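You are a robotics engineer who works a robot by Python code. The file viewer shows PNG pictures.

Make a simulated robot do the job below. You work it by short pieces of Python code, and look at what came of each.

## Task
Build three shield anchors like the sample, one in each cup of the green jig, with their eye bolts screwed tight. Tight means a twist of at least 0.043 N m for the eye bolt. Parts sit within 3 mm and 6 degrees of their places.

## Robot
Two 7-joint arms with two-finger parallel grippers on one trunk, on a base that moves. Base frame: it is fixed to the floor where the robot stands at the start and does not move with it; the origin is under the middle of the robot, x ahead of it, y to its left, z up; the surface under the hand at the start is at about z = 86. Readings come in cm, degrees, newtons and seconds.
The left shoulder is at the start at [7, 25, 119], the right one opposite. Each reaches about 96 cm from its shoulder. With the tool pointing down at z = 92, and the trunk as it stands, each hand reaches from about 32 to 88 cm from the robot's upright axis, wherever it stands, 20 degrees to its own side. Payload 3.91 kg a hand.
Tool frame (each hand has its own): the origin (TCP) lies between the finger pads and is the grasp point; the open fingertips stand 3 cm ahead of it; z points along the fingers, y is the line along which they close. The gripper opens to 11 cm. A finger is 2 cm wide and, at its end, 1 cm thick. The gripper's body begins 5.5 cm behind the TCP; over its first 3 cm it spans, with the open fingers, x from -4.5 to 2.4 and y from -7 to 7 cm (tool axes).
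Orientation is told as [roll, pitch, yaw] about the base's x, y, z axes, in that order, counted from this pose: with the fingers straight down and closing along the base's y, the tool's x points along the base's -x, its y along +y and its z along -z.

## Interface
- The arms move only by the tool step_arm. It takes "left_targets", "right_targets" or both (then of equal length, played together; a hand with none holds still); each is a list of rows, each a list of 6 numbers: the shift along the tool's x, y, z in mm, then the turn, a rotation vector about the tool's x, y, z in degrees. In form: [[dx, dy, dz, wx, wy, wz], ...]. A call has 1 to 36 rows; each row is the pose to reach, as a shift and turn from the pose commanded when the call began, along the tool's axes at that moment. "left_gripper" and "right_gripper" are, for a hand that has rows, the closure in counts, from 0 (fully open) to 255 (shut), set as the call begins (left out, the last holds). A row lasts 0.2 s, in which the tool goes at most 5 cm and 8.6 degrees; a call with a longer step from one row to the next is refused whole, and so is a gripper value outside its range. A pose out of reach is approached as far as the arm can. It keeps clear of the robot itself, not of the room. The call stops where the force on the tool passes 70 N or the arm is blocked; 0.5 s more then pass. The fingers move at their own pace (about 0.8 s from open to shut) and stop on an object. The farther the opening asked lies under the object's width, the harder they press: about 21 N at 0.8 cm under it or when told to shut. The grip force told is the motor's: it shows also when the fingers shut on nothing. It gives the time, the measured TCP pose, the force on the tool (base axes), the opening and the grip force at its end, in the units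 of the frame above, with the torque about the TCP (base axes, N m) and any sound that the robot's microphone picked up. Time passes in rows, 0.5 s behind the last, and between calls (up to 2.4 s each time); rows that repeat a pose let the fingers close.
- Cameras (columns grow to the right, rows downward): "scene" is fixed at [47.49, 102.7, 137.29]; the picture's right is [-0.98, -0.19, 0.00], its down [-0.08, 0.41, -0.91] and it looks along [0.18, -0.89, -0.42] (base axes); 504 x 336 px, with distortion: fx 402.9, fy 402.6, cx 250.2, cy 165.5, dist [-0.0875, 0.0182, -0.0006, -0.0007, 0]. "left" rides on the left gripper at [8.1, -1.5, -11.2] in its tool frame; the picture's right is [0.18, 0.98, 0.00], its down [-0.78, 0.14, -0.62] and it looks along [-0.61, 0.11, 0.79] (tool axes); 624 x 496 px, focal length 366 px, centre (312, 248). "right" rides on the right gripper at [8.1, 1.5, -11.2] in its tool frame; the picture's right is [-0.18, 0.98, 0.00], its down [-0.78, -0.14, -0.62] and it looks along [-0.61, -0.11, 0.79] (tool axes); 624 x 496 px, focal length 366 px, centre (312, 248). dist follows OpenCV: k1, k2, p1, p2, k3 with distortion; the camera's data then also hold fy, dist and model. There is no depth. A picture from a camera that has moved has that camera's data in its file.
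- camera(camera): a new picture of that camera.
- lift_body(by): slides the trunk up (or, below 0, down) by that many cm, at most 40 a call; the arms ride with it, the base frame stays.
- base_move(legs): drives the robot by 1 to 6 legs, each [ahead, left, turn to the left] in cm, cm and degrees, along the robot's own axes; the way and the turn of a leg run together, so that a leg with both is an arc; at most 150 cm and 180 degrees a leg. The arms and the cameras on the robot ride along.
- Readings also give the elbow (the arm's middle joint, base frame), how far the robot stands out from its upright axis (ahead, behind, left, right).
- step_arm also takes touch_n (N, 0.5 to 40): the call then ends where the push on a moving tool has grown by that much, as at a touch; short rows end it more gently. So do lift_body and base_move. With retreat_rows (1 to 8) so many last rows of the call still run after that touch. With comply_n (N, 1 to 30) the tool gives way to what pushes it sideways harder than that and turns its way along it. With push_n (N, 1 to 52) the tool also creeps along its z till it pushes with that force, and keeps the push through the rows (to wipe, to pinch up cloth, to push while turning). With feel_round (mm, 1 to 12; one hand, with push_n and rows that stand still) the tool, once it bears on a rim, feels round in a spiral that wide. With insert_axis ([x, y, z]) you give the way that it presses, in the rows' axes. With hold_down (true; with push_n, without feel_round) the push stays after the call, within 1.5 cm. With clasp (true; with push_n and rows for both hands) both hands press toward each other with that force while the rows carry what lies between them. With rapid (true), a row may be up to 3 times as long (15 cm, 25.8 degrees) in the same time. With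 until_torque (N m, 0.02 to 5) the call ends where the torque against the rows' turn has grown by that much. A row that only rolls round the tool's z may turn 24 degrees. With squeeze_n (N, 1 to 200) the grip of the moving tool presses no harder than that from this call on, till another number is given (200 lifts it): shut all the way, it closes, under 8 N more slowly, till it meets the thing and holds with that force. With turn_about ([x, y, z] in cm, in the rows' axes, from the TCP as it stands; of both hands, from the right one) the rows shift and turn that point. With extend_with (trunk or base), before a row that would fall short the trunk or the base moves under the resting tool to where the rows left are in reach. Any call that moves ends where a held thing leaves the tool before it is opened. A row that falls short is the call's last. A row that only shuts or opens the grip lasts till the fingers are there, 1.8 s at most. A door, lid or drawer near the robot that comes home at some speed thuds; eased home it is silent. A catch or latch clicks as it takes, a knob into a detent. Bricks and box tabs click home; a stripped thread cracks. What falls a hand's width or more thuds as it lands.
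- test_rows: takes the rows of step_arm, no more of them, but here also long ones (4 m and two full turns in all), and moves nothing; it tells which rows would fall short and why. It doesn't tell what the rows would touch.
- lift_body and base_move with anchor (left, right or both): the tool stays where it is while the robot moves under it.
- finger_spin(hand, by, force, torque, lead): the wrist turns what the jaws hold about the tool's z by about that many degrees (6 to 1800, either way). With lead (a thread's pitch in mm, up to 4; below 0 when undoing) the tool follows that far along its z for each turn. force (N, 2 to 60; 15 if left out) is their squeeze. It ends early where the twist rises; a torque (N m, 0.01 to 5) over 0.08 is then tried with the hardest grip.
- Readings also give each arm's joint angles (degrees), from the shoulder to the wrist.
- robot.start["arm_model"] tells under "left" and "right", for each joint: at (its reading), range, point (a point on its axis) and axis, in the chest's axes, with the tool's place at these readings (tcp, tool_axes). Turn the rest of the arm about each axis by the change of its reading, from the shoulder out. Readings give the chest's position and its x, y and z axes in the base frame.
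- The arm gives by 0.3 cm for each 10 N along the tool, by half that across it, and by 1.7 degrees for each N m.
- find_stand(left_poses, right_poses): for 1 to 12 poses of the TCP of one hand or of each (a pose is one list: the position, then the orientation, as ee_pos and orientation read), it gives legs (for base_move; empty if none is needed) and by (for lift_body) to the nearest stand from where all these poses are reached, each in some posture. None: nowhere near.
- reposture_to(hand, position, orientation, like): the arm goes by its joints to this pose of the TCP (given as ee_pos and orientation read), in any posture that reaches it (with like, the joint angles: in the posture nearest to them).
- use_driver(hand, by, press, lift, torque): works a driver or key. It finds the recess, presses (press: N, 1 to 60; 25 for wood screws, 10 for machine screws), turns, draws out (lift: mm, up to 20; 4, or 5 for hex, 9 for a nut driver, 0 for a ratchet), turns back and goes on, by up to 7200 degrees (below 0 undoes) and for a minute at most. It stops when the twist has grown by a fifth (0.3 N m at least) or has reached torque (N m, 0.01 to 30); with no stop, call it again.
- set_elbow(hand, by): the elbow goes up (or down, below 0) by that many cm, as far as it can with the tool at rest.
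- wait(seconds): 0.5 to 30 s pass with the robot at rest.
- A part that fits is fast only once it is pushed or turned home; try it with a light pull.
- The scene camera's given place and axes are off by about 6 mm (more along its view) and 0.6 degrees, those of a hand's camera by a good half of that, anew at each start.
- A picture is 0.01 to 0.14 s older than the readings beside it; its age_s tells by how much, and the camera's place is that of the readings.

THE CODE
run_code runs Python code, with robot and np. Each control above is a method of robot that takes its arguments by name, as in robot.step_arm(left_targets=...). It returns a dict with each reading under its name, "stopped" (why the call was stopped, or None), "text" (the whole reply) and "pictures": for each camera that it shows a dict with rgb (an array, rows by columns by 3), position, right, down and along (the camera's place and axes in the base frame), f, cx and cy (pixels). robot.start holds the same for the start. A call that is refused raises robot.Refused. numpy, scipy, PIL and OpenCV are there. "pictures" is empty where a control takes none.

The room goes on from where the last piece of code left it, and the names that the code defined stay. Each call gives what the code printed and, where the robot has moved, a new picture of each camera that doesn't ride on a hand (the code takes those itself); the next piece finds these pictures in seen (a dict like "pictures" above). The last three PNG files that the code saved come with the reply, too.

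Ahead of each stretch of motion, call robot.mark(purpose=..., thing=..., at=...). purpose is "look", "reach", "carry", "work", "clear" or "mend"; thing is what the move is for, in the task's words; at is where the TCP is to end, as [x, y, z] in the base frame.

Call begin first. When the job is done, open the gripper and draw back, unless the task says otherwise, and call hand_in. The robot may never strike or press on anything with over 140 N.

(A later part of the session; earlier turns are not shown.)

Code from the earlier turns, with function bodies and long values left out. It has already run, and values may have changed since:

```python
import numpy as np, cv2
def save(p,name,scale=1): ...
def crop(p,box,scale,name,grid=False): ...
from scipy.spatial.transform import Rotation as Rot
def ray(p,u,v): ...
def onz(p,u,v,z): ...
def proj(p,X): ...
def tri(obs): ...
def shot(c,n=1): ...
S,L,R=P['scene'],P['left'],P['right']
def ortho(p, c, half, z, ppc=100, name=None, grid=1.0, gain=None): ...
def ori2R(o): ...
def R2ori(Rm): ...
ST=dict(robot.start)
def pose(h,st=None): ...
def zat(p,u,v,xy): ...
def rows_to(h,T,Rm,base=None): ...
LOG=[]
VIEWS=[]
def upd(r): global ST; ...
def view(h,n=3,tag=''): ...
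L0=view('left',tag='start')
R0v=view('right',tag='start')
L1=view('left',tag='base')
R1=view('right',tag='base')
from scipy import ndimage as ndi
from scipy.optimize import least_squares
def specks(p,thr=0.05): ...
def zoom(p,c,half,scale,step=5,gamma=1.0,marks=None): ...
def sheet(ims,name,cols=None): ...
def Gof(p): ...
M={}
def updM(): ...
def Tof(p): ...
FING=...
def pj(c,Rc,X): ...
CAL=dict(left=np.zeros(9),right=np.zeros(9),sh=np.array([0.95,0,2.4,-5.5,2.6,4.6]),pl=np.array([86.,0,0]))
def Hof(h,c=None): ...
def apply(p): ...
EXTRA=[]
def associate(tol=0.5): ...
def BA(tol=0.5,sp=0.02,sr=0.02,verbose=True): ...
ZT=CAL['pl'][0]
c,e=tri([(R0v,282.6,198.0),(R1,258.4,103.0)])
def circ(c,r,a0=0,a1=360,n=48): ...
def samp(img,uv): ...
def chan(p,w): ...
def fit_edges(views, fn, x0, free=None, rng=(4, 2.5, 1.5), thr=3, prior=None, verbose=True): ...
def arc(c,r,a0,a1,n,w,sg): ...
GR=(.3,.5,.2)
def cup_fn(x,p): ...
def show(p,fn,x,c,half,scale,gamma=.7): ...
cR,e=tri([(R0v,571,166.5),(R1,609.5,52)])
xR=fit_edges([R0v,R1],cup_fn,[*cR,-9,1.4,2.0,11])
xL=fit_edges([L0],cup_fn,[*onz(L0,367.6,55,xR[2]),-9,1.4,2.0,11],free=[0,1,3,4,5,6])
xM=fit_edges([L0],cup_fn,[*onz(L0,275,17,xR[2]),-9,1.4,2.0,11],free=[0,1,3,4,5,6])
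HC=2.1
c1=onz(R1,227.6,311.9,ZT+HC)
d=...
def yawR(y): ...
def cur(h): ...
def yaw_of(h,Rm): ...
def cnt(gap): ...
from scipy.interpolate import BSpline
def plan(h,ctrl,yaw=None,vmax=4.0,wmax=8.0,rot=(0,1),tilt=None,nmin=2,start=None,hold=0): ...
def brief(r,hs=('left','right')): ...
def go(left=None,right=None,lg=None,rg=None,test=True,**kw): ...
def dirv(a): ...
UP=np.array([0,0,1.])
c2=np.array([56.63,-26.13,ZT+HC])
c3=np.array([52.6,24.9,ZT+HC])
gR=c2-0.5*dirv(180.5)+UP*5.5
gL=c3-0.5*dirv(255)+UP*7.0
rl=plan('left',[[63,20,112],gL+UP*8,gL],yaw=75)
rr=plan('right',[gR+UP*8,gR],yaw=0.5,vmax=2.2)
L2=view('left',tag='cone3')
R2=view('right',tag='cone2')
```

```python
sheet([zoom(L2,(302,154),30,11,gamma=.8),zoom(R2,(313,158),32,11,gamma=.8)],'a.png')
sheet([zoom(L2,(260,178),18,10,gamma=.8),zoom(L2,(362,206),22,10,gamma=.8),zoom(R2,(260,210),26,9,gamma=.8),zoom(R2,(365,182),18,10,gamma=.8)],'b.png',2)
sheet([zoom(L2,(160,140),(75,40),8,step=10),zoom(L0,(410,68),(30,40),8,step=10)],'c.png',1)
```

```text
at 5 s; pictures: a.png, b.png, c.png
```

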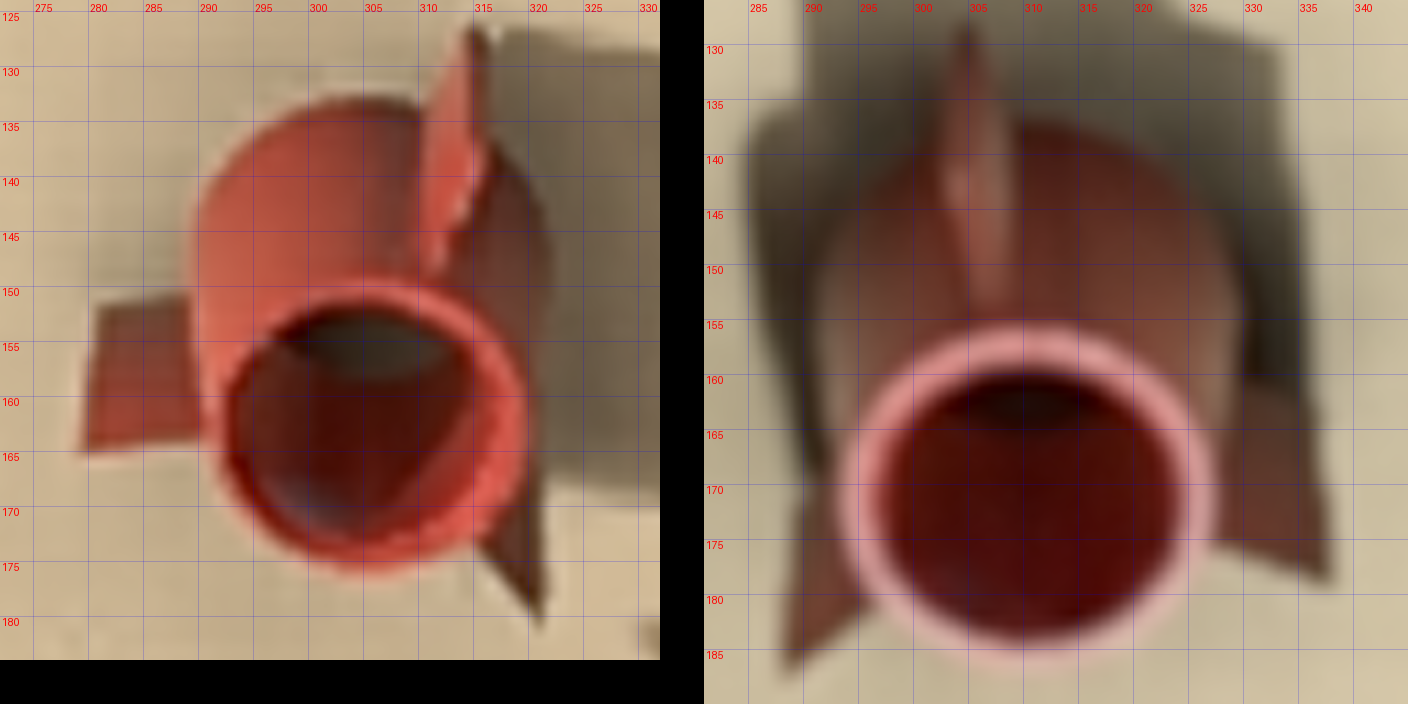

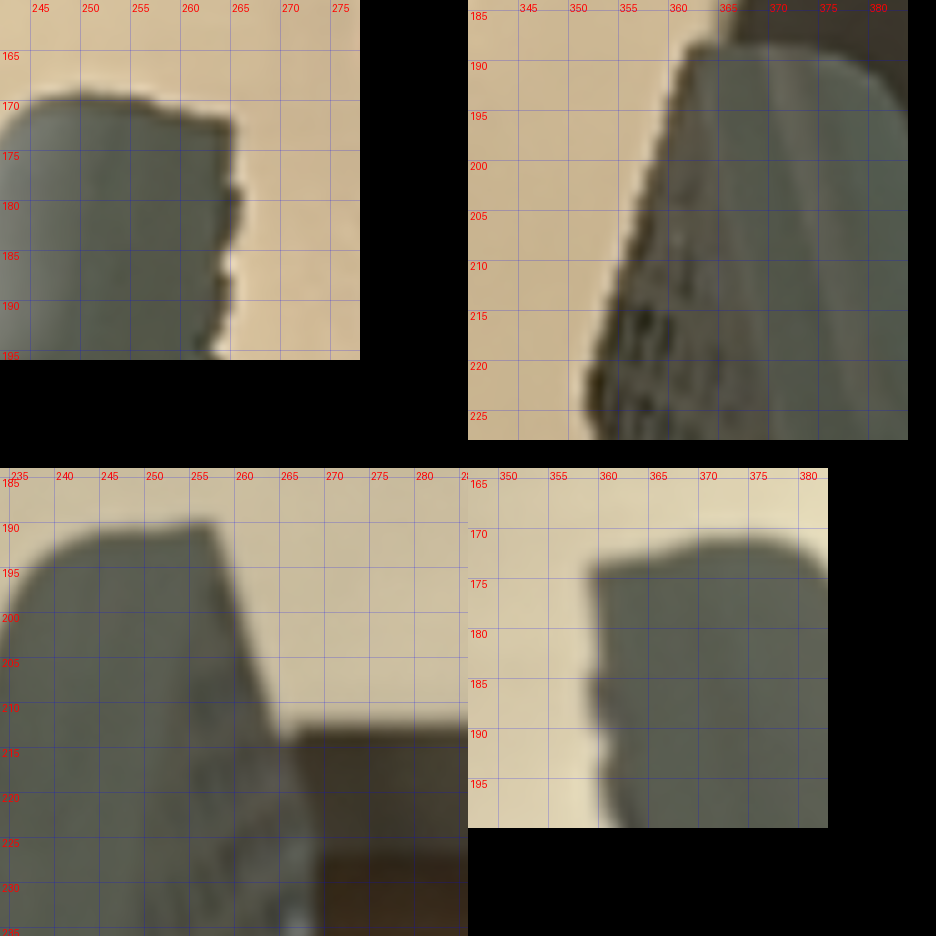

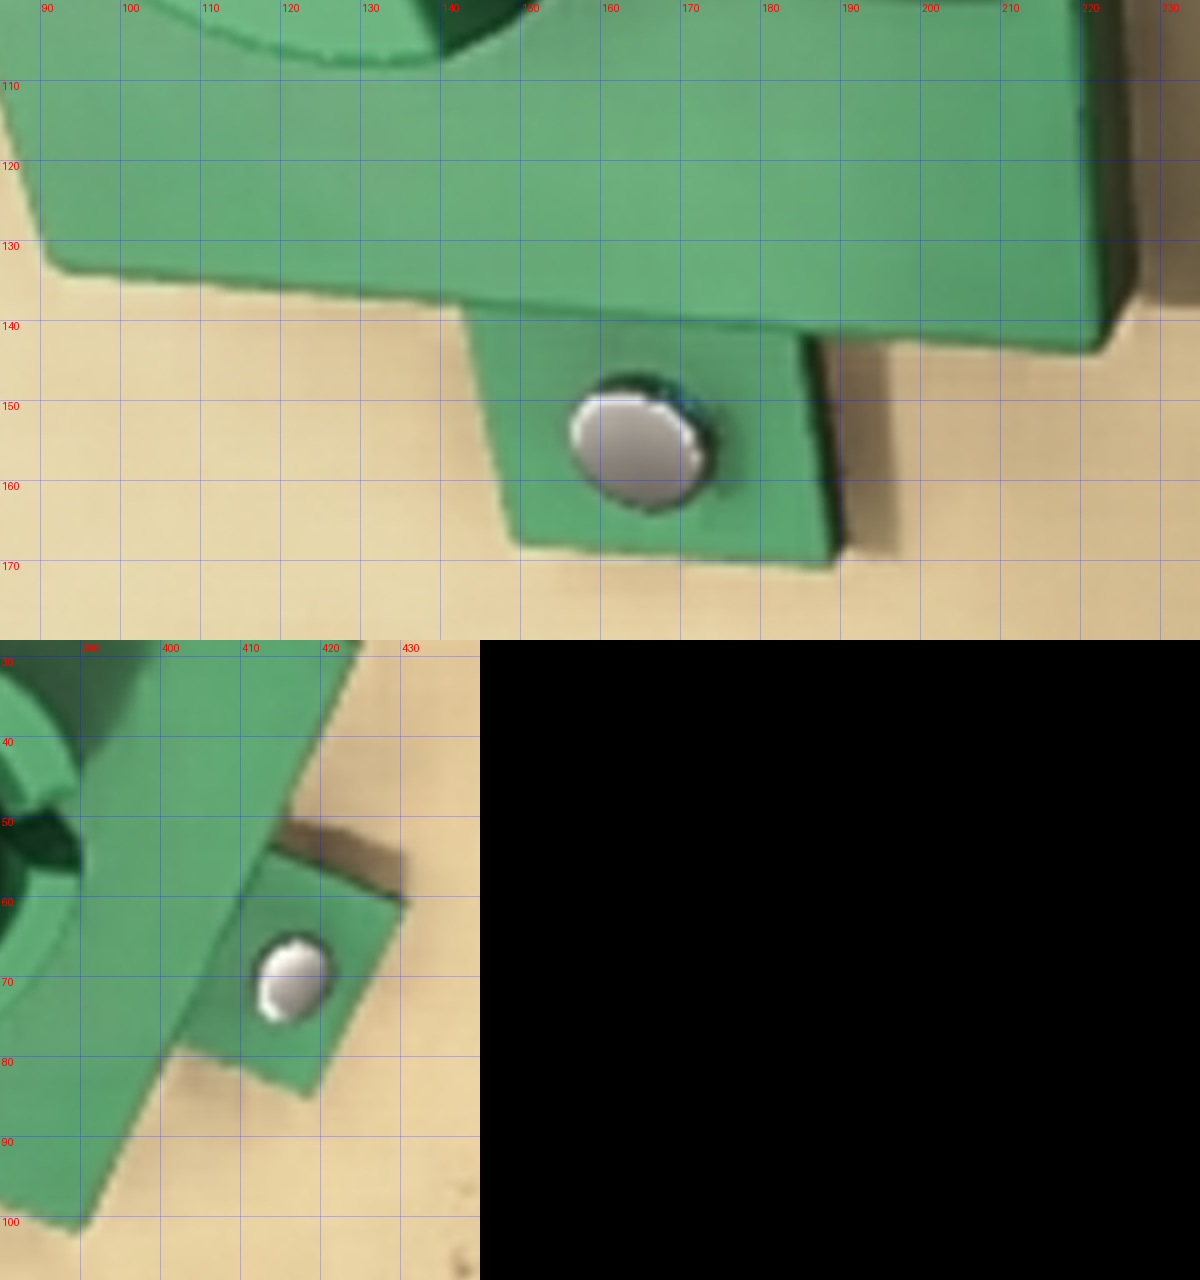

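```python
FING+=[('left',4.2,-1,1,265.3,171.8),('left',4.2,1,1,361.8,188.2),('left',4.2,1,-1,351.3,223.0),('right',4.17,-1,1,257.8,189.6),('right',4.17,1,1,358.8,173.3)]
EXTRA+=[[(L2['id'],164.6,156.2),(L0['id'],416.6,70.4)],[(L2['id'],148.8,168.4),(L0['id'],418.7,85.4)],[(L2['id'],189.0,171.4),(L0['id'],430.7,61.0)],[(L2['id'],91.3,134.1),(L0['id'],390.0,102.6)],
 [(R2['id'],310.4,172.0),(R1['id'],258.4,103.0),(R0v['id'],282.6,198.0)]]
BA(0.6);BA(0.3); print(BA.ex); ZT=CAL['pl'][0]
xL=fit_edges([L0,L2],cup_fn,xL); xR=fit_edges([R0v,R1],cup_fn,xR)
def cone_pts(x):
    # x: cx,cy,ztop,fin angle,r_top,r_fin,fin tip drop,height
    c=np.array(x[:3]); return c,[c+x[5]*dirv(x[3]+120*k)-UP*x[6] for k in range(3)],[c+x[5]*dirv(x[3]+120*k)-UP*x[7] for k in range(3)]
def fit_cone(p,ctr,tips,bots,x0,free):
    x=np.array(x0,float)
    def res(z):
        y=x.copy();y[free]=z; c,tp,bt=cone_pts(y); r=[proj(p,c)[0]-ctr]
        for lst,pp in((tips,tp),(bots,bt)):
            uv=proj(p,pp)
            for q in lst: r.append(uv[np.argmin(np.linalg.norm(uv-q,axis=1))]-q)
        return np.concatenate(r)
    s=least_squares(res,x[free]); x[free]=s.x; print(x,np.round(s.fun,1)); return x
k2=fit_cone(R2,(310.4,172.0),[(287.8,188),(338.5,179.5)],[(305,127.8),(336.5,162)],[56.6,-26.1,BA.ex[4][2],60,.8,1.4,.2,BA.ex[4][2]-ZT],[0,1,3,5,6])
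k3=fit_cone(L2,(305.2,162.8),[(279,165.5),(321.3,181.5),(316.3,138)],[(315,125.8),(280.8,151.6)],[52.6,24.9,k2[2],0,.8,1.4,.2,k2[7]],[0,1,3,5,6])
for p,k,pts in[(R2,k2,[(293,171),(327.8,172),(296.7,171.5),(324.2,172)]),(L2,k3,[(290.5,162),(320,163)])]:
    print([np.linalg.norm(onz(p,*q,k[2])-k[:3]) for q in pts])
print(np.linalg.norm((onz(R2,310.5,136.7,ZT)-k2[:3])[:2]),np.linalg.norm((onz(L2,305,132.5,ZT)-k3[:3])[:2]))
```

```text
tracks 15 obs 44 rms px 0.1247120799760977 median 0.0952610142714434 fing 0.23597631587866125 scr 0.09881790670270223
L [ 0.308  0.099 -0.364 -0.198  0.193 -0.026 -0.091  0.081 -0.144] 
  +- [0.057 0.053 0.128 0.09  0.089 0.057 0.05  0.047 0.121]
R [ 0.005 -0.023  0.379 -0.059  0.263 -0.028 -0.001  0.002  0.107] 
  +- [0.1   0.097 0.126 0.079 0.085 0.056 0.095 0.095 0.118]
sh [ 0.96   0.137  2.338 -6.364  2.505  4.563] pl [85.673 -0.    -0.   ] +- 0.1266215816690082
max d [0.01  0.004 0.006 0.004 0.003 0.016]
tracks 15 obs 44 rms px 0.12471210219655882 median 0.09526110527588116 fing 0.23597634615730972 scr 0.09881789830248973
L [ 0.308  0.099 -0.364 -0.198  0.193 -0.026 -0.091  0.081 -0.144] 
  +- [0.057 0.053 0.128 0.09  0.089 0.057 0.05  0.047 0.121]
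R [ 0.005 -0.023  0.379 -0.059  0.263 -0.028 -0.001  0.002  0.107] 
  +- [0.1   0.097 0.126 0.079 0.085 0.056 0.095 0.095 0.118]
sh [ 0.96   0.137  2.338 -6.364  2.505  4.563] pl [85.673 -0.    -0.   ] +- 0.12662149477995127
max d [0.01  0.004 0.006 0.004 0.003 0.016]
[[ 60.886  25.128  86.519]
 [ 62.244  25.958  86.149]
 [ 59.865  26.274  86.281]
 [ 64.201  23.401  86.947]
 [ 56.731 -26.107  87.418]]
fit [60.002 19.503 89.653 -9.19   1.431  1.975 14.525] n 213 med 0.19
fit [57.369  2.559 89.628 -9.269  1.372  2.002 12.841] n 175 med 0.13
[ 56.635 -26.102  87.418  61.572   0.8     1.466  -0.027   1.745] [-0.1 -1.7  0.6  0.3  0.  -0.2 -0.5  0.2 -0.1  1.5]
[52.853 25.711 87.418  2.681  0.8    1.486 -0.03   1.745] [ 0.1 -0.8 -0.3 -0.1 -0.  -0.  -0.4  0.1  0.6  0.3 -0.   0.6]
[np.float64(0.8429628745196326), np.float64(0.8539213830106509), np.float64(0.6662319850428272), np.float64(0.6799685829198491)]
[np.float64(0.8173888959585608), np.float64(0.8132018043321945)]
0.9930441019726559 1.000162271402214
at 5 s; pictures: none, as the robot has not moved
```

```python
def fit_cone2(p,ctr,tips,bots,x0,free,zb):
    x=np.array(x0,float)
    def res(z):
        y=x.copy();y[free]=z; y[2]=zb+y[7]; c,tp,bt=cone_pts(y); r=[proj(p,c)[0]-ctr]
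        for lst,pp in((tips,tp),(bots,bt)):
            uv=proj(p,pp)
            for q in lst: r.append(uv[np.argmin(np.linalg.norm(uv-q,axis=1))]-q)
        return np.concatenate(r)
    s=least_squares(res,x[free]); x[free]=s.x; x[2]=zb+x[7]; print(x,np.round(s.fun,1)); return x
for zb in(85.4,85.67):
    k2=fit_cone2(R2,(310.4,172.0),[(287.8,188),(338.5,179.5)],[(305,127.8),(336.5,162)],k2,[0,1,3,5,6,7],zb)
    k3=fit_cone2(L2,(305.2,162.8),[(279,165.5),(321.3,181.5),(316.3,138)],[(315,125.8),(280.8,151.6)],k3,[0,1,3,5,6,7],zb)
for t in BA.tr:
    X,e=tri([(VIEWS[a[0]],a[1],a[2]) for a in t]); print([a[0] for a in t],np.round(X,2),e)
for p in VIEWS: print(p['id'],p['cam'],p['Rt'].T@(p['nom']['position']-p['tcp']),R2ori(p['RT'])-R2ori(p['Rt']))
sheet([ortho(p,(60,-16),(9,14),ZT,25,grid=2) for p in(R0v,R1,R2)]+[ortho(p,(62,24),(9,14),ZT,25,grid=2) for p in(L0,L1,L2)],'a.png',2)
```

```text
[ 56.697 -26.11   87.473  61.226   0.8     1.469   0.149   2.073] [ 0.  -0.   0.6  0.1 -0.1 -0.1 -0.2 -0.6 -0.3  0.6]
[52.863 25.797 87.335  2.787  0.8    1.497  0.072  1.935] [ 0.1  0.  -0.2 -0.1 -0.  -0.1 -0.4  0.1  0.5 -0.1  0.1  0.1]
[ 56.58  -26.09   87.713  61.226   0.8     1.447   0.146   2.043] [ 0.  -0.   0.6  0.1 -0.1 -0.1 -0.2 -0.6 -0.3  0.6]
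[52.85  25.683 87.58   2.787  0.8    1.478  0.071  1.91 ] [ 0.1  0.  -0.2 -0.1 -0.  -0.1 -0.4  0.1  0.5 -0.1  0.1  0.1]
[0, 4] [54.78 35.76 85.7 ] [array([-0.1,  0.1]), array([0.1, 0.1])]
[0, 4] [63.99 28.84 85.71] [array([-0.1,  0. ]), array([0.1, 0.1])]
[0, 2] [71.06 -1.82 85.78] [array([0.2, 0. ]), array([-0.2, -0. ])]
[0, 2, 4] [66.88 24.18 85.65] [array([-0.1,  0. ]), array([-0., -0.]), array([0.1, 0.2])]
[0, 2] [72.1   1.97 85.75] [array([0.1, 0. ]), array([-0.2, -0. ])]
[0, 2] [72.72 20.15 85.67] [array([-0., -0.]), array([0., 0.])]
[0, 2] [73.44 24.21 85.7 ] [array([-0.1, -0. ]), array([0.1, 0. ])]
[0, 2] [81.34 26.07 85.65] [array([-0.1, -0. ]), array([0.2, 0. ])]
[0, 2] [83.19 20.72 85.77] [array([-0.1, -0. ]), array([0.1, 0. ])]
[0, 2] [79.71 46.49 85.46] [array([-0.1, -0.1]), array([0.2, 0.1])]
[0, 2] [85.7  51.68 85.35] [array([-0., -0.]), array([0., 0.])]
[1, 3, 5] [ 57.62 -12.35  85.68] [array([0. , 0.1]), array([ 0. , -0.1]), array([-0.2, -0.1])]
[1, 3, 5] [ 60.6  -11.32  85.67] [array([0. , 0.2]), array([ 0. , -0.1]), array([-0.1, -0.2])]
[2, 4] [77.39 38.05 85.66] [array([-0.1,  0. ]), array([0.1, 0.1])]
[2, 4] [78.91 39.41 85.66] [array([-0.1,  0. ]), array([0.1, 0.1])]
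0 left [  8.16   -1.55  -11.486] [0.072 0.006 0.054]
1 right [  8.122   1.435 -11.143] [-0.024 -0.004  0.067]
2 left [  8.097  -1.574 -11.385] [ 0.071 -0.012  0.004]
3 right [  8.054   1.501 -11.059] [-0.015 -0.003  0.092]
4 left [  7.983  -1.536 -11.285] [-0.144  0.004 -0.059]
5 right [  8.24    1.321 -11.072] [ 0.037  0.009 -0.159]
at 5 s; pictures: a.png
```

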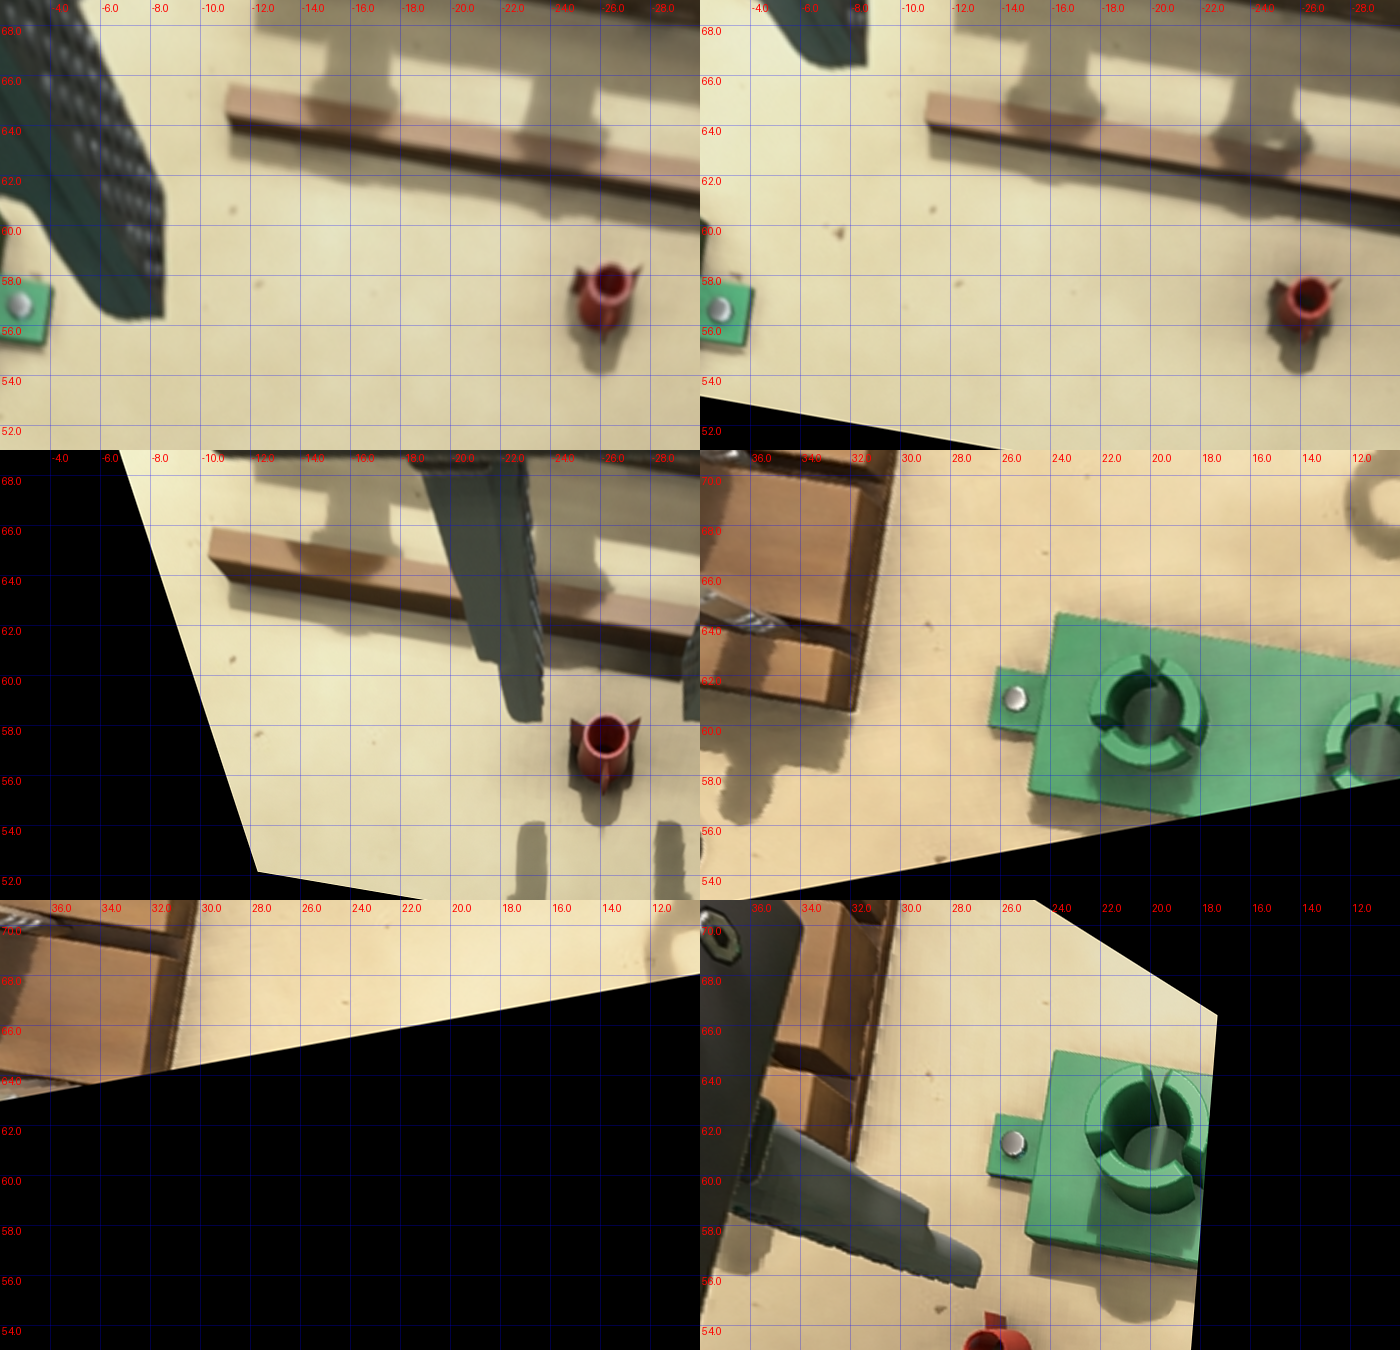

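```python
HC=2.0
yR,yL=1.2,62.8
gR=np.array([56.59,-26.09,ZT+1.3+3])-0.5*dirv(180+yR); gL=np.array([52.85,25.69,ZT+1.3+3])-0.5*dirv(180+yL)
robot.mark(purpose='reach',thing='cone nuts',at=[float(v) for v in gR])
r=go(plan('left',[gL+UP*3,gL+UP*1.5,gL],yaw=yL,vmax=1.5,rot=(0,.7)),plan('right',[gR+UP*1.8,gR],yaw=yR,vmax=1.2))
print(gL,gR)
L3=apply(view('left',tag='cone3 down')); R3=apply(view('right',tag='cone2 down'))
def cone_marks(p,k):
    c,tp,bt=cone_pts(k); return [proj(p,circ(c,.82)),proj(p,circ(c,.67))]+[proj(p,[c+.8*(a-c)/1.46,a,b]) for a,b in zip(tp,bt)]
sheet([zoom(L3,(310,190),(60,50),6,step=10,marks=cone_marks(L3,k3)),zoom(R3,(310,190),(60,50),6,step=10,marks=cone_marks(R3,k2))],'a.png')
```

```text
left T [52.92 26.08 90.21] ori [ 0.02 -0.15 63.08] F [-0.2, -0.2, -0.3] tq [-0.02, 0.03, 0.0] gap 4.2 grip 0.1 q [78.1, 61.6, -93.7, 128.8, -103.7, 82.6, -48.7]
right T [ 57.18 -25.92  90.25] ori [-0.16  0.11  1.16] F [0.5, 0.0, 0.6] tq [0.02, 0.01, -0.02] gap 4.17 grip 0.0 q [68.5, 58.2, -80.4, 122.1, -104.4, 88.6, -118.2]
t 6.4 stopped None ["left joints allow a turn about the tool's z of: [120.0, -220.0]", "right joints allow a turn about the tool's z of: [300.0, -50.0]"]
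[53.079 26.135 89.973] [ 57.09  -26.08   89.973]
at 6 s; pictures: scene, a.png
```

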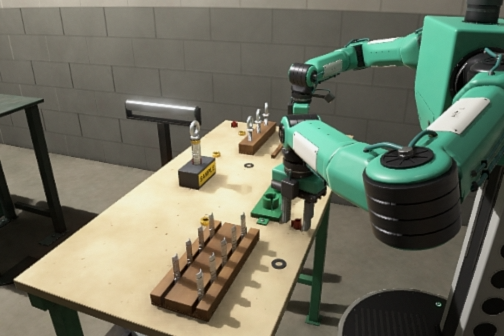

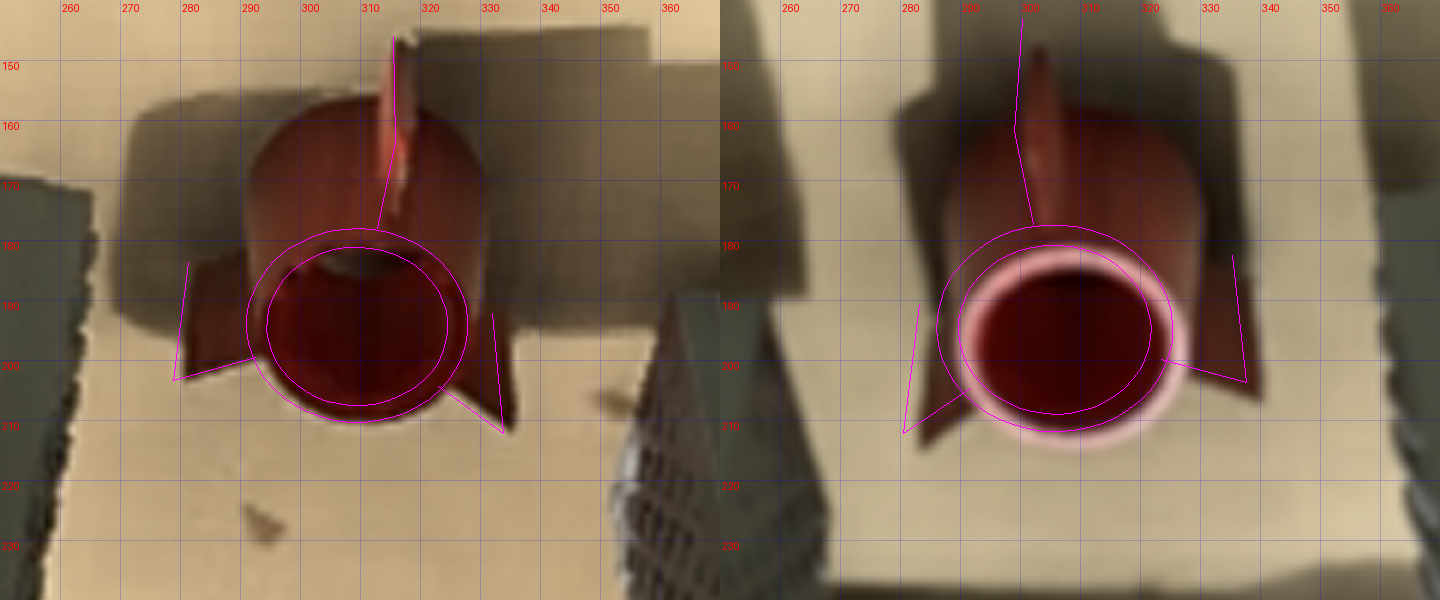

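```python
for h,a,b in(('left',L2,L3),('right',R2,R3)):
    q=shot(h,1); print(h,'now',q['position'],'then',b['nom']['position'],q['along']-b['nom']['along'],q['age_s'])
    print(' ee d',b['tcp']-a['tcp'],' cam d',b['T']-a['T'],'ori',ST[h+'_orientation'],R2ori(b['RT']))
    print(' mount',b['Rt'].T@(b['nom']['position']-b['tcp']))
print(gL-L2['T'],gR-R2['T'])
EXTRA=EXTRA[:4]
BA(0.4,sp=0.1,sr=0.1)
for p in VIEWS: print(p['id'],p['cam'],p['d'],len(p['sp']),'T-ee',p['T']-p['tcp'])
save(L3,'a.png',2); save(R3,'b.png',2)
```

```text
left now [ 50.67  18.03 101.43] then [ 50.67  18.03 101.43] [0. 0. 0.] 0.029
 ee d [ 0.58  0.63 -4.5 ]  cam d [ 0.366  0.507 -4.403] ori [0.0, -0.2, 63.1] [ 0.017 -0.153 63.082]
 mount [  8.199  -1.399 -11.389]
right now [ 49.03 -24.64 101.46] then [ 49.03 -24.64 101.46] [0. 0. 0.] 0.014
 ee d [ 0.06  0.01 -2.78]  cam d [ 0.286  0.175 -2.635] ori [-0.2, 0.0, 1.3] [-0.16   0.111  1.161]
 mount [  7.988   1.482 -11.225]
[ 0.523  0.557 -4.641] [ 0.201  0.02  -2.912]
tracks 17 obs 46 rms px 0.05987568380469789 median 0.038290927481924086 fing 0.22999847822847033 scr 0.080072228547237
L [ 0.363  0.016 -0.248 -0.212  0.162 -0.029 -0.018  0.028 -0.02 ] 
  +- [0.089 0.08  0.131 0.14  0.111 0.062 0.074 0.075 0.124]
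R [ 0.055 -0.046  0.293 -0.125  0.337 -0.061 -0.005  0.007 -0.004] 
  +- [0.104 0.099 0.133 0.149 0.112 0.06  0.095 0.095 0.125]
sh [ 0.961  0.144  2.365 -6.387  2.498  4.551] pl [85.81  0.   -0.  ] +- 0.16190131725178666
max d [0.079 0.054 0.094 0.018 0.02  0.079]
0 left [ 0.038  0.024 -0.042  0.013 -0.016 -0.079] 14 T-ee [0.004 0.04  0.08 ]
1 right [ 0.023  0.006  0.016  0.005 -0.014 -0.003] 12 T-ee [0.016 0.021 0.044]
2 left [-0.036  0.005  0.024 -0.018  0.02   0.03 ] 19 T-ee [-0.    -0.013  0.048]
3 right [ 0.007  0.017  0.01   0.009 -0.004 -0.003] 4 T-ee [ 0.069  0.103 -0.047]
4 left [-0.059 -0.043  0.094  0.017 -0.017  0.05 ] 8 T-ee [0.008 0.091 0.01 ]
5 right [ 0.045  0.029  0.014  0.002 -0.004 -0.001] 4 T-ee [-0.087 -0.091 -0.033]
6 left [ 0.058  0.014 -0.034  0.006  0.015 -0.01 ] 3 T-ee [-0.107  0.01  -0.016]
7 right [-0.079 -0.054 -0.071 -0.015  0.006  0.012] 1 T-ee [ 0.019 -0.006  0.02 ]
at 6 s; pictures: a.png, b.png
```

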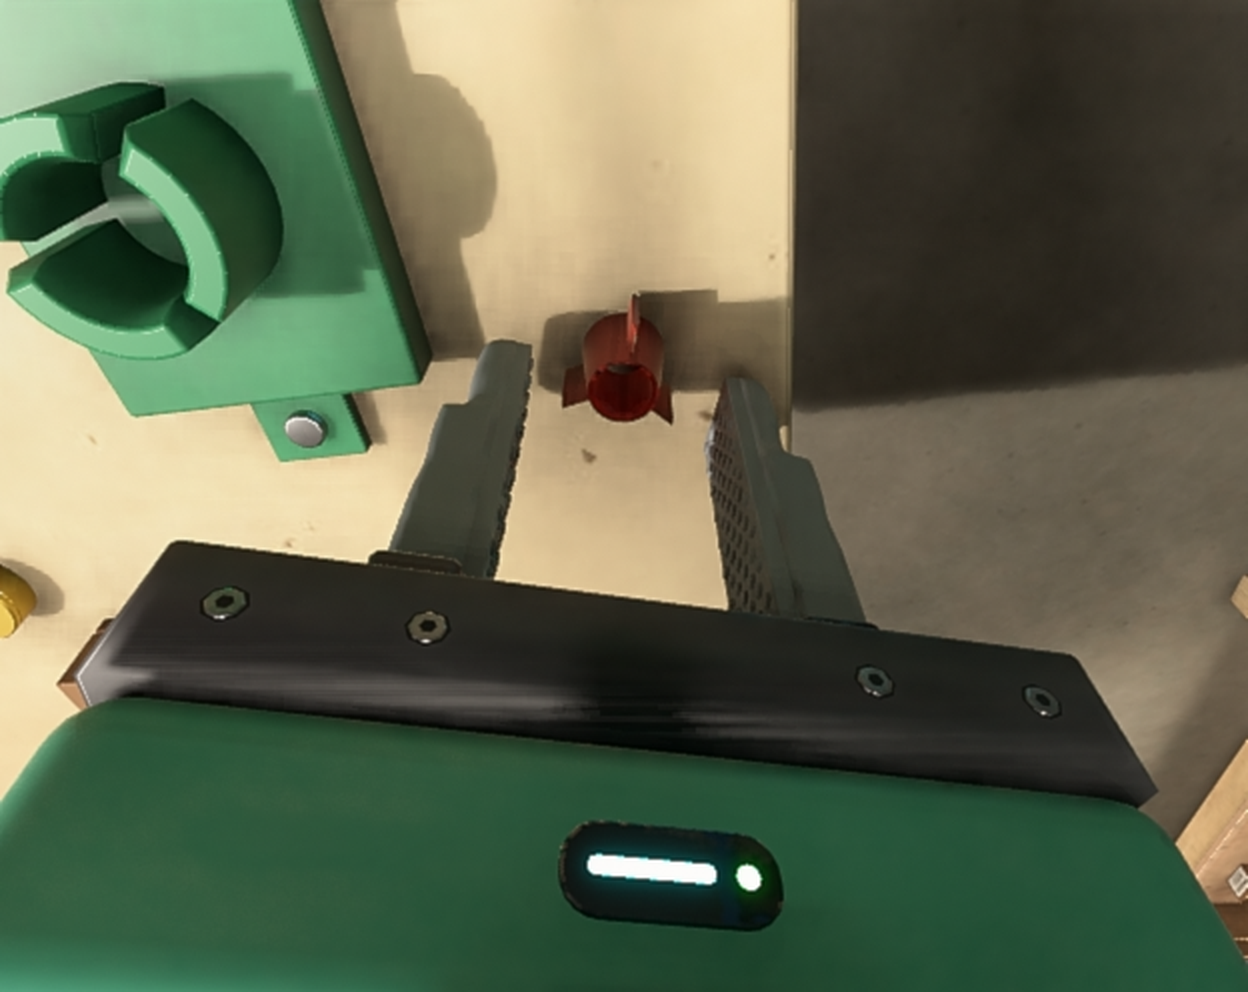

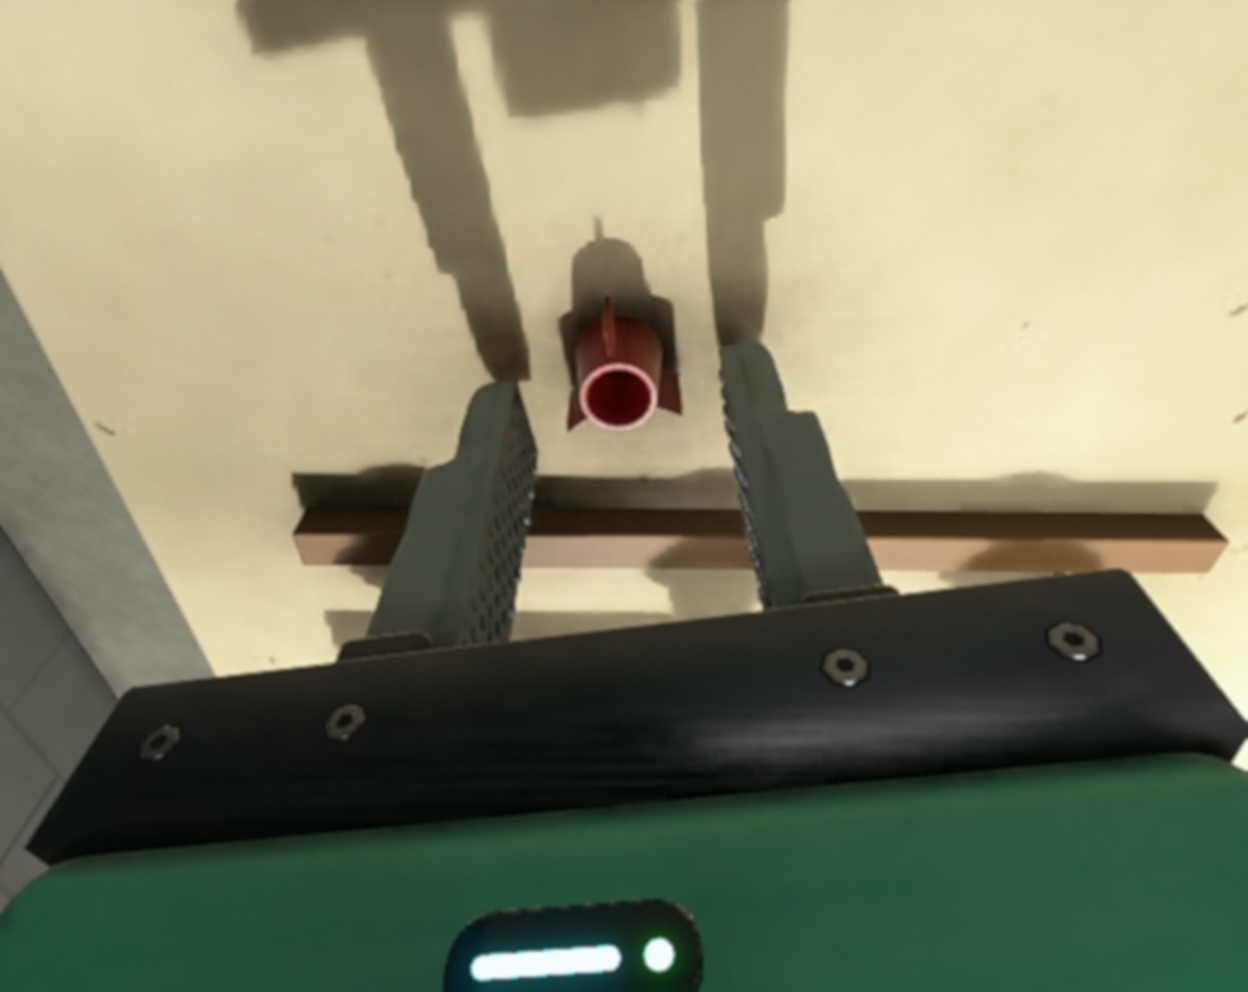

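```python
def specks(p,thr=0.035):
    rgb=np.asarray(p['rgb']).astype(np.float32)
    g=rgb[...,1]*.5+rgb[...,2]*.5
    bg=cv2.GaussianBlur(cv2.medianBlur(np.clip(g,0,255).astype(np.uint8),21).astype(np.float32),(0,0),1.5)
    c=1-cv2.GaussianBlur(g,(0,0),0.8)/np.maximum(bg,1)
    lab,n=ndi.label(c>thr); out=[]
    for i,sl in enumerate(ndi.find_objects(lab)):
        m=lab[sl]==i+1; a=m.sum(); hh,ww=m.shape
        if a<2 or hh>20 or ww>20: continue
        y0,y1,x0,x1=sl[0].start-4,sl[0].stop+4,sl[1].start-4,sl[1].stop+4
        if y0<0 or x0<0 or y1>g.shape[0] or x1>g.shape[1]: continue
        ring=np.ones((y1-y0,x1-x0),bool); ring[2:-2,2:-2]=False
        mu=rgb[y0:y1,x0:x1][ring].mean(0); gg=g[y0:y1,x0:x1][ring]
        if mu[0]<130 or not(0.8<mu[1]/mu[0]<1.05) or not(0.55<mu[2]/mu[0]<0.92): continue
        w=np.clip(c[y0+2:y1-2,x0+2:x1-2],0,None); pk=w.max()
        if pk<0.045 or gg.std()/gg.mean()>max(0.015,min(0.05,pk*0.25)): continue
        w=np.clip(w-0.35*pk,0,None); yy,xx=np.mgrid[y0+2:y1-2,x0+2:x1-2]
        out.append(((w*xx).sum()/w.sum(),(w*yy).sum()/w.sum(),pk,a))
    return out
def Tof(p):
    g,Rg=Gof(p); m,Rm=M[p['cam']]; Rc=Rg@Rm.T
    Rt=Rot.from_matrix([Rc,p['Rt']]).mean().as_matrix()
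    return 0.35*(g-Rt@m)+0.65*p['tcp'],Rt
for p in VIEWS: p['sp']=specks(p); p['d']=np.zeros(6)
EXTRA=EXTRA[:4]+[[(R2['id'],310.4,172.0),(R3['id'],308.9,198.4)],[(R2['id'],287.8,188),(R3['id'],283.0,215.4)],[(R2['id'],338.5,179.5),(R3['id'],340.6,207.3)],[(R2['id'],305,127.8),(R3['id'],303.2,147.2)],
 [(L2['id'],279,165.5),(L3['id'],280.5,203.5)],[(L2['id'],321.3,181.5),(L3['id'],335.6,212.3)],[(L2['id'],315,125.8),(L3['id'],316.5,146.3)]]
BA(0.4,sp=0.05,sr=0.05);BA(0.25,sp=0.05,sr=0.05)
for p in VIEWS: print(p['id'],p['cam'],p['d'],len(p['sp']),'T-ee',p['T']-p['tcp'],'T',p['T'])
print(BA.ex); print(R3['T']-R2['T'],L3['T']-L2['T'])
AM=robot.start['arm_model']
def fk(h,q):
    m=AM[h]; T=np.eye(4)
    for a,pt,q0,qi in zip(m['axis'],m['point'],m['at'],q):
        a=np.array(a)/np.linalg.norm(a); Rj=Rot.from_rotvec(a*np.radians(qi-q0)).as_matrix(); J=np.eye(4); J[:3,:3]=Rj; J[:3,3]=np.array(pt)-Rj@pt; T=T@J
    return T[:3,:3]@m['tcp']+T[:3,3],T[:3,:3]@np.array(m['tool_axes']).T
for a,b in((R2,R3),(L2,L3)): print('fk d',fk(b['cam'],b['q'])[0]-fk(a['cam'],a['q'])[0])
for l in LOG: print(l['chest position'],l['chest axes'][2],l['trunk travel left (down, up)'],l['robot x, y, heading'])
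```

```text
tracks 23 obs 74 rms px 0.05982201581589392 median 0.03188148696121118 fing 0.23098182074653076 scr 0.07471297687274163
L [ 0.402 -0.006 -0.279 -0.265  0.131 -0.037  0.    -0.    -0.049] 
  +- [0.066 0.063 0.116 0.106 0.091 0.06  0.056 0.057 0.11 ]
R [ 0.119 -0.024  0.321 -0.168  0.385 -0.068  0.039  0.038  0.03 ] 
  +- [0.085 0.092 0.119 0.108 0.086 0.056 0.078 0.081 0.109]
sh [ 0.962  0.15   2.392 -6.406  2.493  4.542] pl [85.894 -0.    -0.   ] +- 0.1259373982719179
max d [0.029 0.031 0.035 0.018 0.019 0.036]
tracks 23 obs 74 rms px 0.05982201611094827 median 0.03188148679512892 fing 0.23098180636057933 scr 0.07471301646367205
L [ 0.402 -0.006 -0.279 -0.265  0.131 -0.037  0.    -0.    -0.049] 
  +- [0.066 0.063 0.116 0.106 0.091 0.06  0.056 0.057 0.11 ]
R [ 0.119 -0.024  0.321 -0.168  0.385 -0.068  0.039  0.038  0.03 ] 
  +- [0.085 0.092 0.119 0.108 0.086 0.056 0.078 0.081 0.109]
sh [ 0.962  0.15   2.392 -6.406  2.493  4.542] pl [85.894 -0.    -0.   ] +- 0.12593741831025274
max d [0.029 0.031 0.035 0.018 0.019 0.036]
0 left [ 0.029  0.024  0.001  0.018 -0.014 -0.036] 21 T-ee [0.011 0.016 0.085] T [ 62.881  14.756 113.845]
1 right [ 0.016 -0.008  0.008 -0.003 -0.008 -0.002] 15 T-ee [-0.029  0.031 -0.015] T [ 45.461 -20.969 111.295]
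2 left [-0.016 -0.013  0.007 -0.013  0.009  0.025] 24 T-ee [-0.011 -0.032  0.056] T [ 73.069  14.678 113.706]
3 right [-0.006  0.031  0.003  0.013  0.003  0.005] 5 T-ee [-0.027  0.095 -0.049] T [ 55.583 -21.025 111.191]
4 left [ 0.023  0.001  0.035  0.004 -0.019  0.022] 10 T-ee [0.049 0.041 0.048] T [52.619 25.421 94.618]
5 right [-0.01  -0.011 -0.028 -0.009  0.003  0.006] 4 T-ee [-0.098 -0.015 -0.077] T [ 56.892 -26.005  92.943]
6 left [-0.023 -0.021 -0.03  -0.002  0.013 -0.012] 4 T-ee [-0.073 -0.032  0.018] T [53.077 25.978 90.088]
7 right [-0.012 -0.003  0.005  0.002  0.    -0.001] 1 T-ee [-0.016  0.049  0.007] T [ 57.034 -25.931  90.247]
[[ 60.862  24.898  86.718]
 [ 62.21   25.722  86.349]
 [ 59.853  26.037  86.477]
 [ 64.144  23.184  87.148]
 [ 56.673 -26.008  87.599]
 [ 57.337 -27.259  87.616]
 [ 57.213 -24.721  87.76 ]
 [ 55.167 -26.029  85.737]
 [ 54.375  25.605  87.513]
 [ 52.109  26.779  87.501]
 [ 52.257  24.17   85.811]]
[ 0.142  0.075 -2.696] [ 0.458  0.557 -4.53 ]
fk d [ 0.117  0.001 -2.708]
fk d [ 0.528  0.517 -4.5  ]
[10.72, 0.0, 118.95] [0.0051, -0.0004, 1.0] [-62.5, 31.5] [10.2, -0.24, -0.1]
[10.37, -0.07, 118.86] [0.0031, 0.0, 1.0] [-62.5, 31.5] [10.18, -0.24, -0.1]
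[10.38, -0.07, 118.86] [0.0032, 0.0, 1.0] [-62.5, 31.5] [10.18, -0.24, -0.1]
at 6 s; pictures: none, as the robot has not moved
```

```python
ZT=CAL['pl'][0]
FKB={}
def fkb(h,st):
    t,Rm=fk(h,st[h+'_joint angles']); A=np.array(st['chest axes']).T; U,_,Vt=np.linalg.svd(A); A=U@Vt
    return np.array(st['chest position'])+A@t,A@Rm
def cur(h):
    p=shot(h,1); p['nom']={k:np.array(p[k]) for k in('position','right','down','along')}; p['tcp'],p['Rt']=pose(h); apply(p); return p['T'],p['RT']
CMD={h:cur(h) for h in('left','right')}
def go(left=None,right=None,lg=None,rg=None,test=True,quiet=False,**kw):
    a={}; n=max(len(left or []),len(right or []))
    if left: a['left_targets']=left+[left[-1]]*(n-len(left))
    if right: a['right_targets']=right+[right[-1]]*(n-len(right))
    if test:
        tx=robot.test_rows(**a)['text']
        if 'every row is in reach' not in tx or 'short' in tx: raise RuntimeError(tx)
    if lg is not None: a['left_gripper']=cnt(lg)
    if rg is not None: a['right_gripper']=cnt(rg)
    r=upd(robot.step_arm(**a,**kw)); hs=[h for h in('left','right') if h+'_targets' in a]
    for h in hs:
        t,Rm=CMD[h]; w=np.array(a[h+'_targets'][-1]); CMD[h]=(t+Rm@w[:3]/10,Rm@Rot.from_rotvec(w[3:],degrees=True).as_matrix())
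        T,RT=cur(h)
        if r['stopped'] or 'push_n' in kw: CMD[h]=(T,RT)
        if not quiet: print(h,'T',np.round(T,2),'ori',np.round(R2ori(RT),2),'T-cmd',np.round(T-CMD[h][0],2),'fk-T',np.round(fkb(h,r)[0]-T,2),'F',r[h+'_force'],'gap',r[h+'_finger_gap'],'grip',r[h+'_grasp_force'],'q6,7',r[h+'_joint angles'][5:])
    known=('time','left_','right_','trunk','robot x','stands','chest','left joints allow','right joints allow')
    ex=[l for l in r['text'].split('\n') if not l.startswith(known)]
    if not quiet or r['stopped'] or ex: print('t',r['time'],'stopped',r['stopped'],ex)
    return r
Z=[0.]*6
r=go([[0,-0.6,1.0,0,0,0]],[[0,-0.8,2.5,0,0,0]])
r=go([Z]*2,[Z]*2,lg=0,rg=0,squeeze_n=10)
L4=apply(view('left',tag='cone3 held')); R4=apply(view('right',tag='cone2 held'))
sheet([zoom(L4,(310,190),(60,50),6,step=10),zoom(R4,(310,190),(60,50),6,step=10)],'a.png')
```

```text
left T [53.03 25.97 89.89] ori [ 0.06 -0.12 63.06] T-cmd [-0.13 -0.01 -0.13] fk-T [-0.37 -0.11  0.21] F [-0.7, 0.4, -0.4] gap 4.2 grip 0.1 q6,7 [82.4, -48.5]
right T [ 57.15 -26.02  89.86] ori [-0.15 -0.    1.26] T-cmd [ 0.1  -0.01 -0.14] fk-T [-0.37 -0.09  0.3 ] F [0.1, -0.5, -0.4] gap 4.17 grip 0.1 q6,7 [88.3, -118.5]
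t 6.9 stopped None []
left T [53.1  25.91 89.97] ori [-0.02 -0.28 62.7 ] T-cmd [-0.06 -0.07 -0.05] fk-T [-0.44 -0.06  0.15] F [-0.3, 0.8, 2.2] gap 2.48 grip 10.1 q6,7 [82.5, -48.8]
right T [ 57.09 -25.98  89.92] ori [-0.2   0.22  1.33] T-cmd [ 0.04  0.03 -0.07] fk-T [-0.34 -0.04  0.3 ] F [0.3, 0.8, 2.5] gap 2.45 grip 9.8 q6,7 [88.4, -118.6]
t 8.5 stopped None []
at 9 s; pictures: scene, a.png
```

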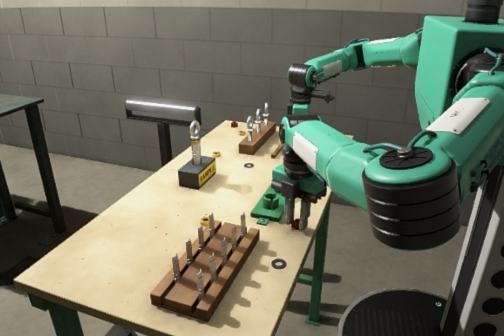

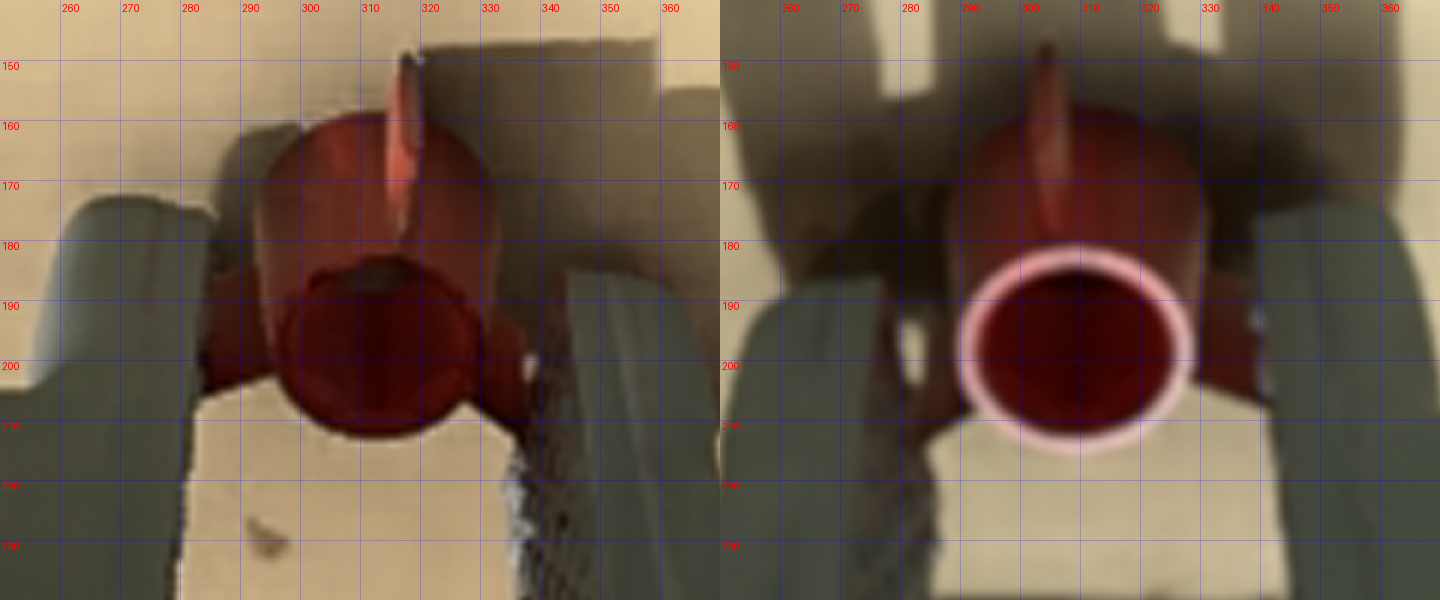

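```python
BA(0.3,sp=0.05,sr=0.05); ZT=CAL['pl'][0]
for p in VIEWS[-4:]: print(p['id'],p['cam'],p['d'],len(p['sp']),'T',p['T'])
k3h=fit_cone2(L4,(312.6,197.9),[],[(318,148.2)],k3*[1,1,1,1,1,0,1,0]+[0,0,0,0,0,1.46,0,2.0],[0,1,3],ZT)
k2h=fit_cone2(R4,(309.1,198.5),[],[(304.4,146.7)],k2*[1,1,1,1,1,0,1,0]+[0,0,0,0,0,1.46,0,2.0],[0,1,3],ZT)
for p,k in((L4,k3h),(R4,k2h)): print('in tool',p['RT'].T@(k[:3]-p['T']),k[3]-R2ori(p['RT'])[2])
xL=fit_edges([L0,L2,L3],cup_fn,xL); xR=fit_edges([R0v,R1],cup_fn,xR)
sheet([zoom(L4,(310,190),(60,50),6,step=10,marks=cone_marks(L4,k3h)),zoom(R4,(310,190),(60,50),6,step=10,marks=cone_marks(R4,k2h))],'a.png')
sheet([zoom(p,(560,230),(62,70),5,step=10) for p in(R3,R4)],'b.png')
sheet([show(L2,cup_fn,xL,xL[:3],75,4),show(L3,cup_fn,xL,xL[:3],75,4)],'c.png')
```

```text
tracks 24 obs 80 rms px 0.06325724464273591 median 0.03266580719872536 fing 0.23336958922412884 scr 0.07424905921674013
L [ 0.37   0.015 -0.275 -0.243  0.125 -0.03   0.004  0.003 -0.032] 
  +- [0.064 0.062 0.114 0.103 0.09  0.06  0.055 0.057 0.108]
R [ 0.101 -0.025  0.322 -0.144  0.379 -0.117  0.029  0.033  0.011] 
  +- [0.083 0.091 0.116 0.104 0.085 0.056 0.077 0.08  0.107]
sh [ 0.962  0.15   2.395 -6.414  2.489  4.534] pl [85.886 -0.    -0.   ] +- 0.12185346216844724
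max d [0.044 0.035 0.039 0.018 0.018 0.037]
6 left [-0.014 -0.021 -0.027 -0.002  0.017 -0.025] 4 T [53.081 25.988 90.078]
7 right [-0.029 -0.003 -0.004  0.001  0.002  0.002] 1 T [ 57.027 -25.933  90.249]
8 left [-0.017  0.003 -0.005  0.    -0.006  0.018] 4 T [53.076 25.919 89.954]
9 right [ 0.044 -0.006  0.019  0.003 -0.003 -0.006] 1 T [ 57.145 -25.991  89.951]
[52.834 25.422 87.886  3.234  0.8    1.46   0.071  2.   ] [-0.1  0.6  0.1 -0.6]
[ 56.489 -26.007  87.886  59.975   0.8     1.46    0.146   2.   ] [ 0.1  0.9 -0.1 -0.9]
in tool [ 0.563 -0.012  2.065] -59.480803526418796
in tool [0.648 0.007 2.067] 58.64056073917654
fit [59.968 19.323 89.852 -9.217  1.416  1.95  14.489] n 300 med 0.23
fit [57.201  2.488 89.921 -9.186  1.364  1.992 12.847] n 175 med 0.14
at 9 s; pictures: a.png, b.png, c.png
```

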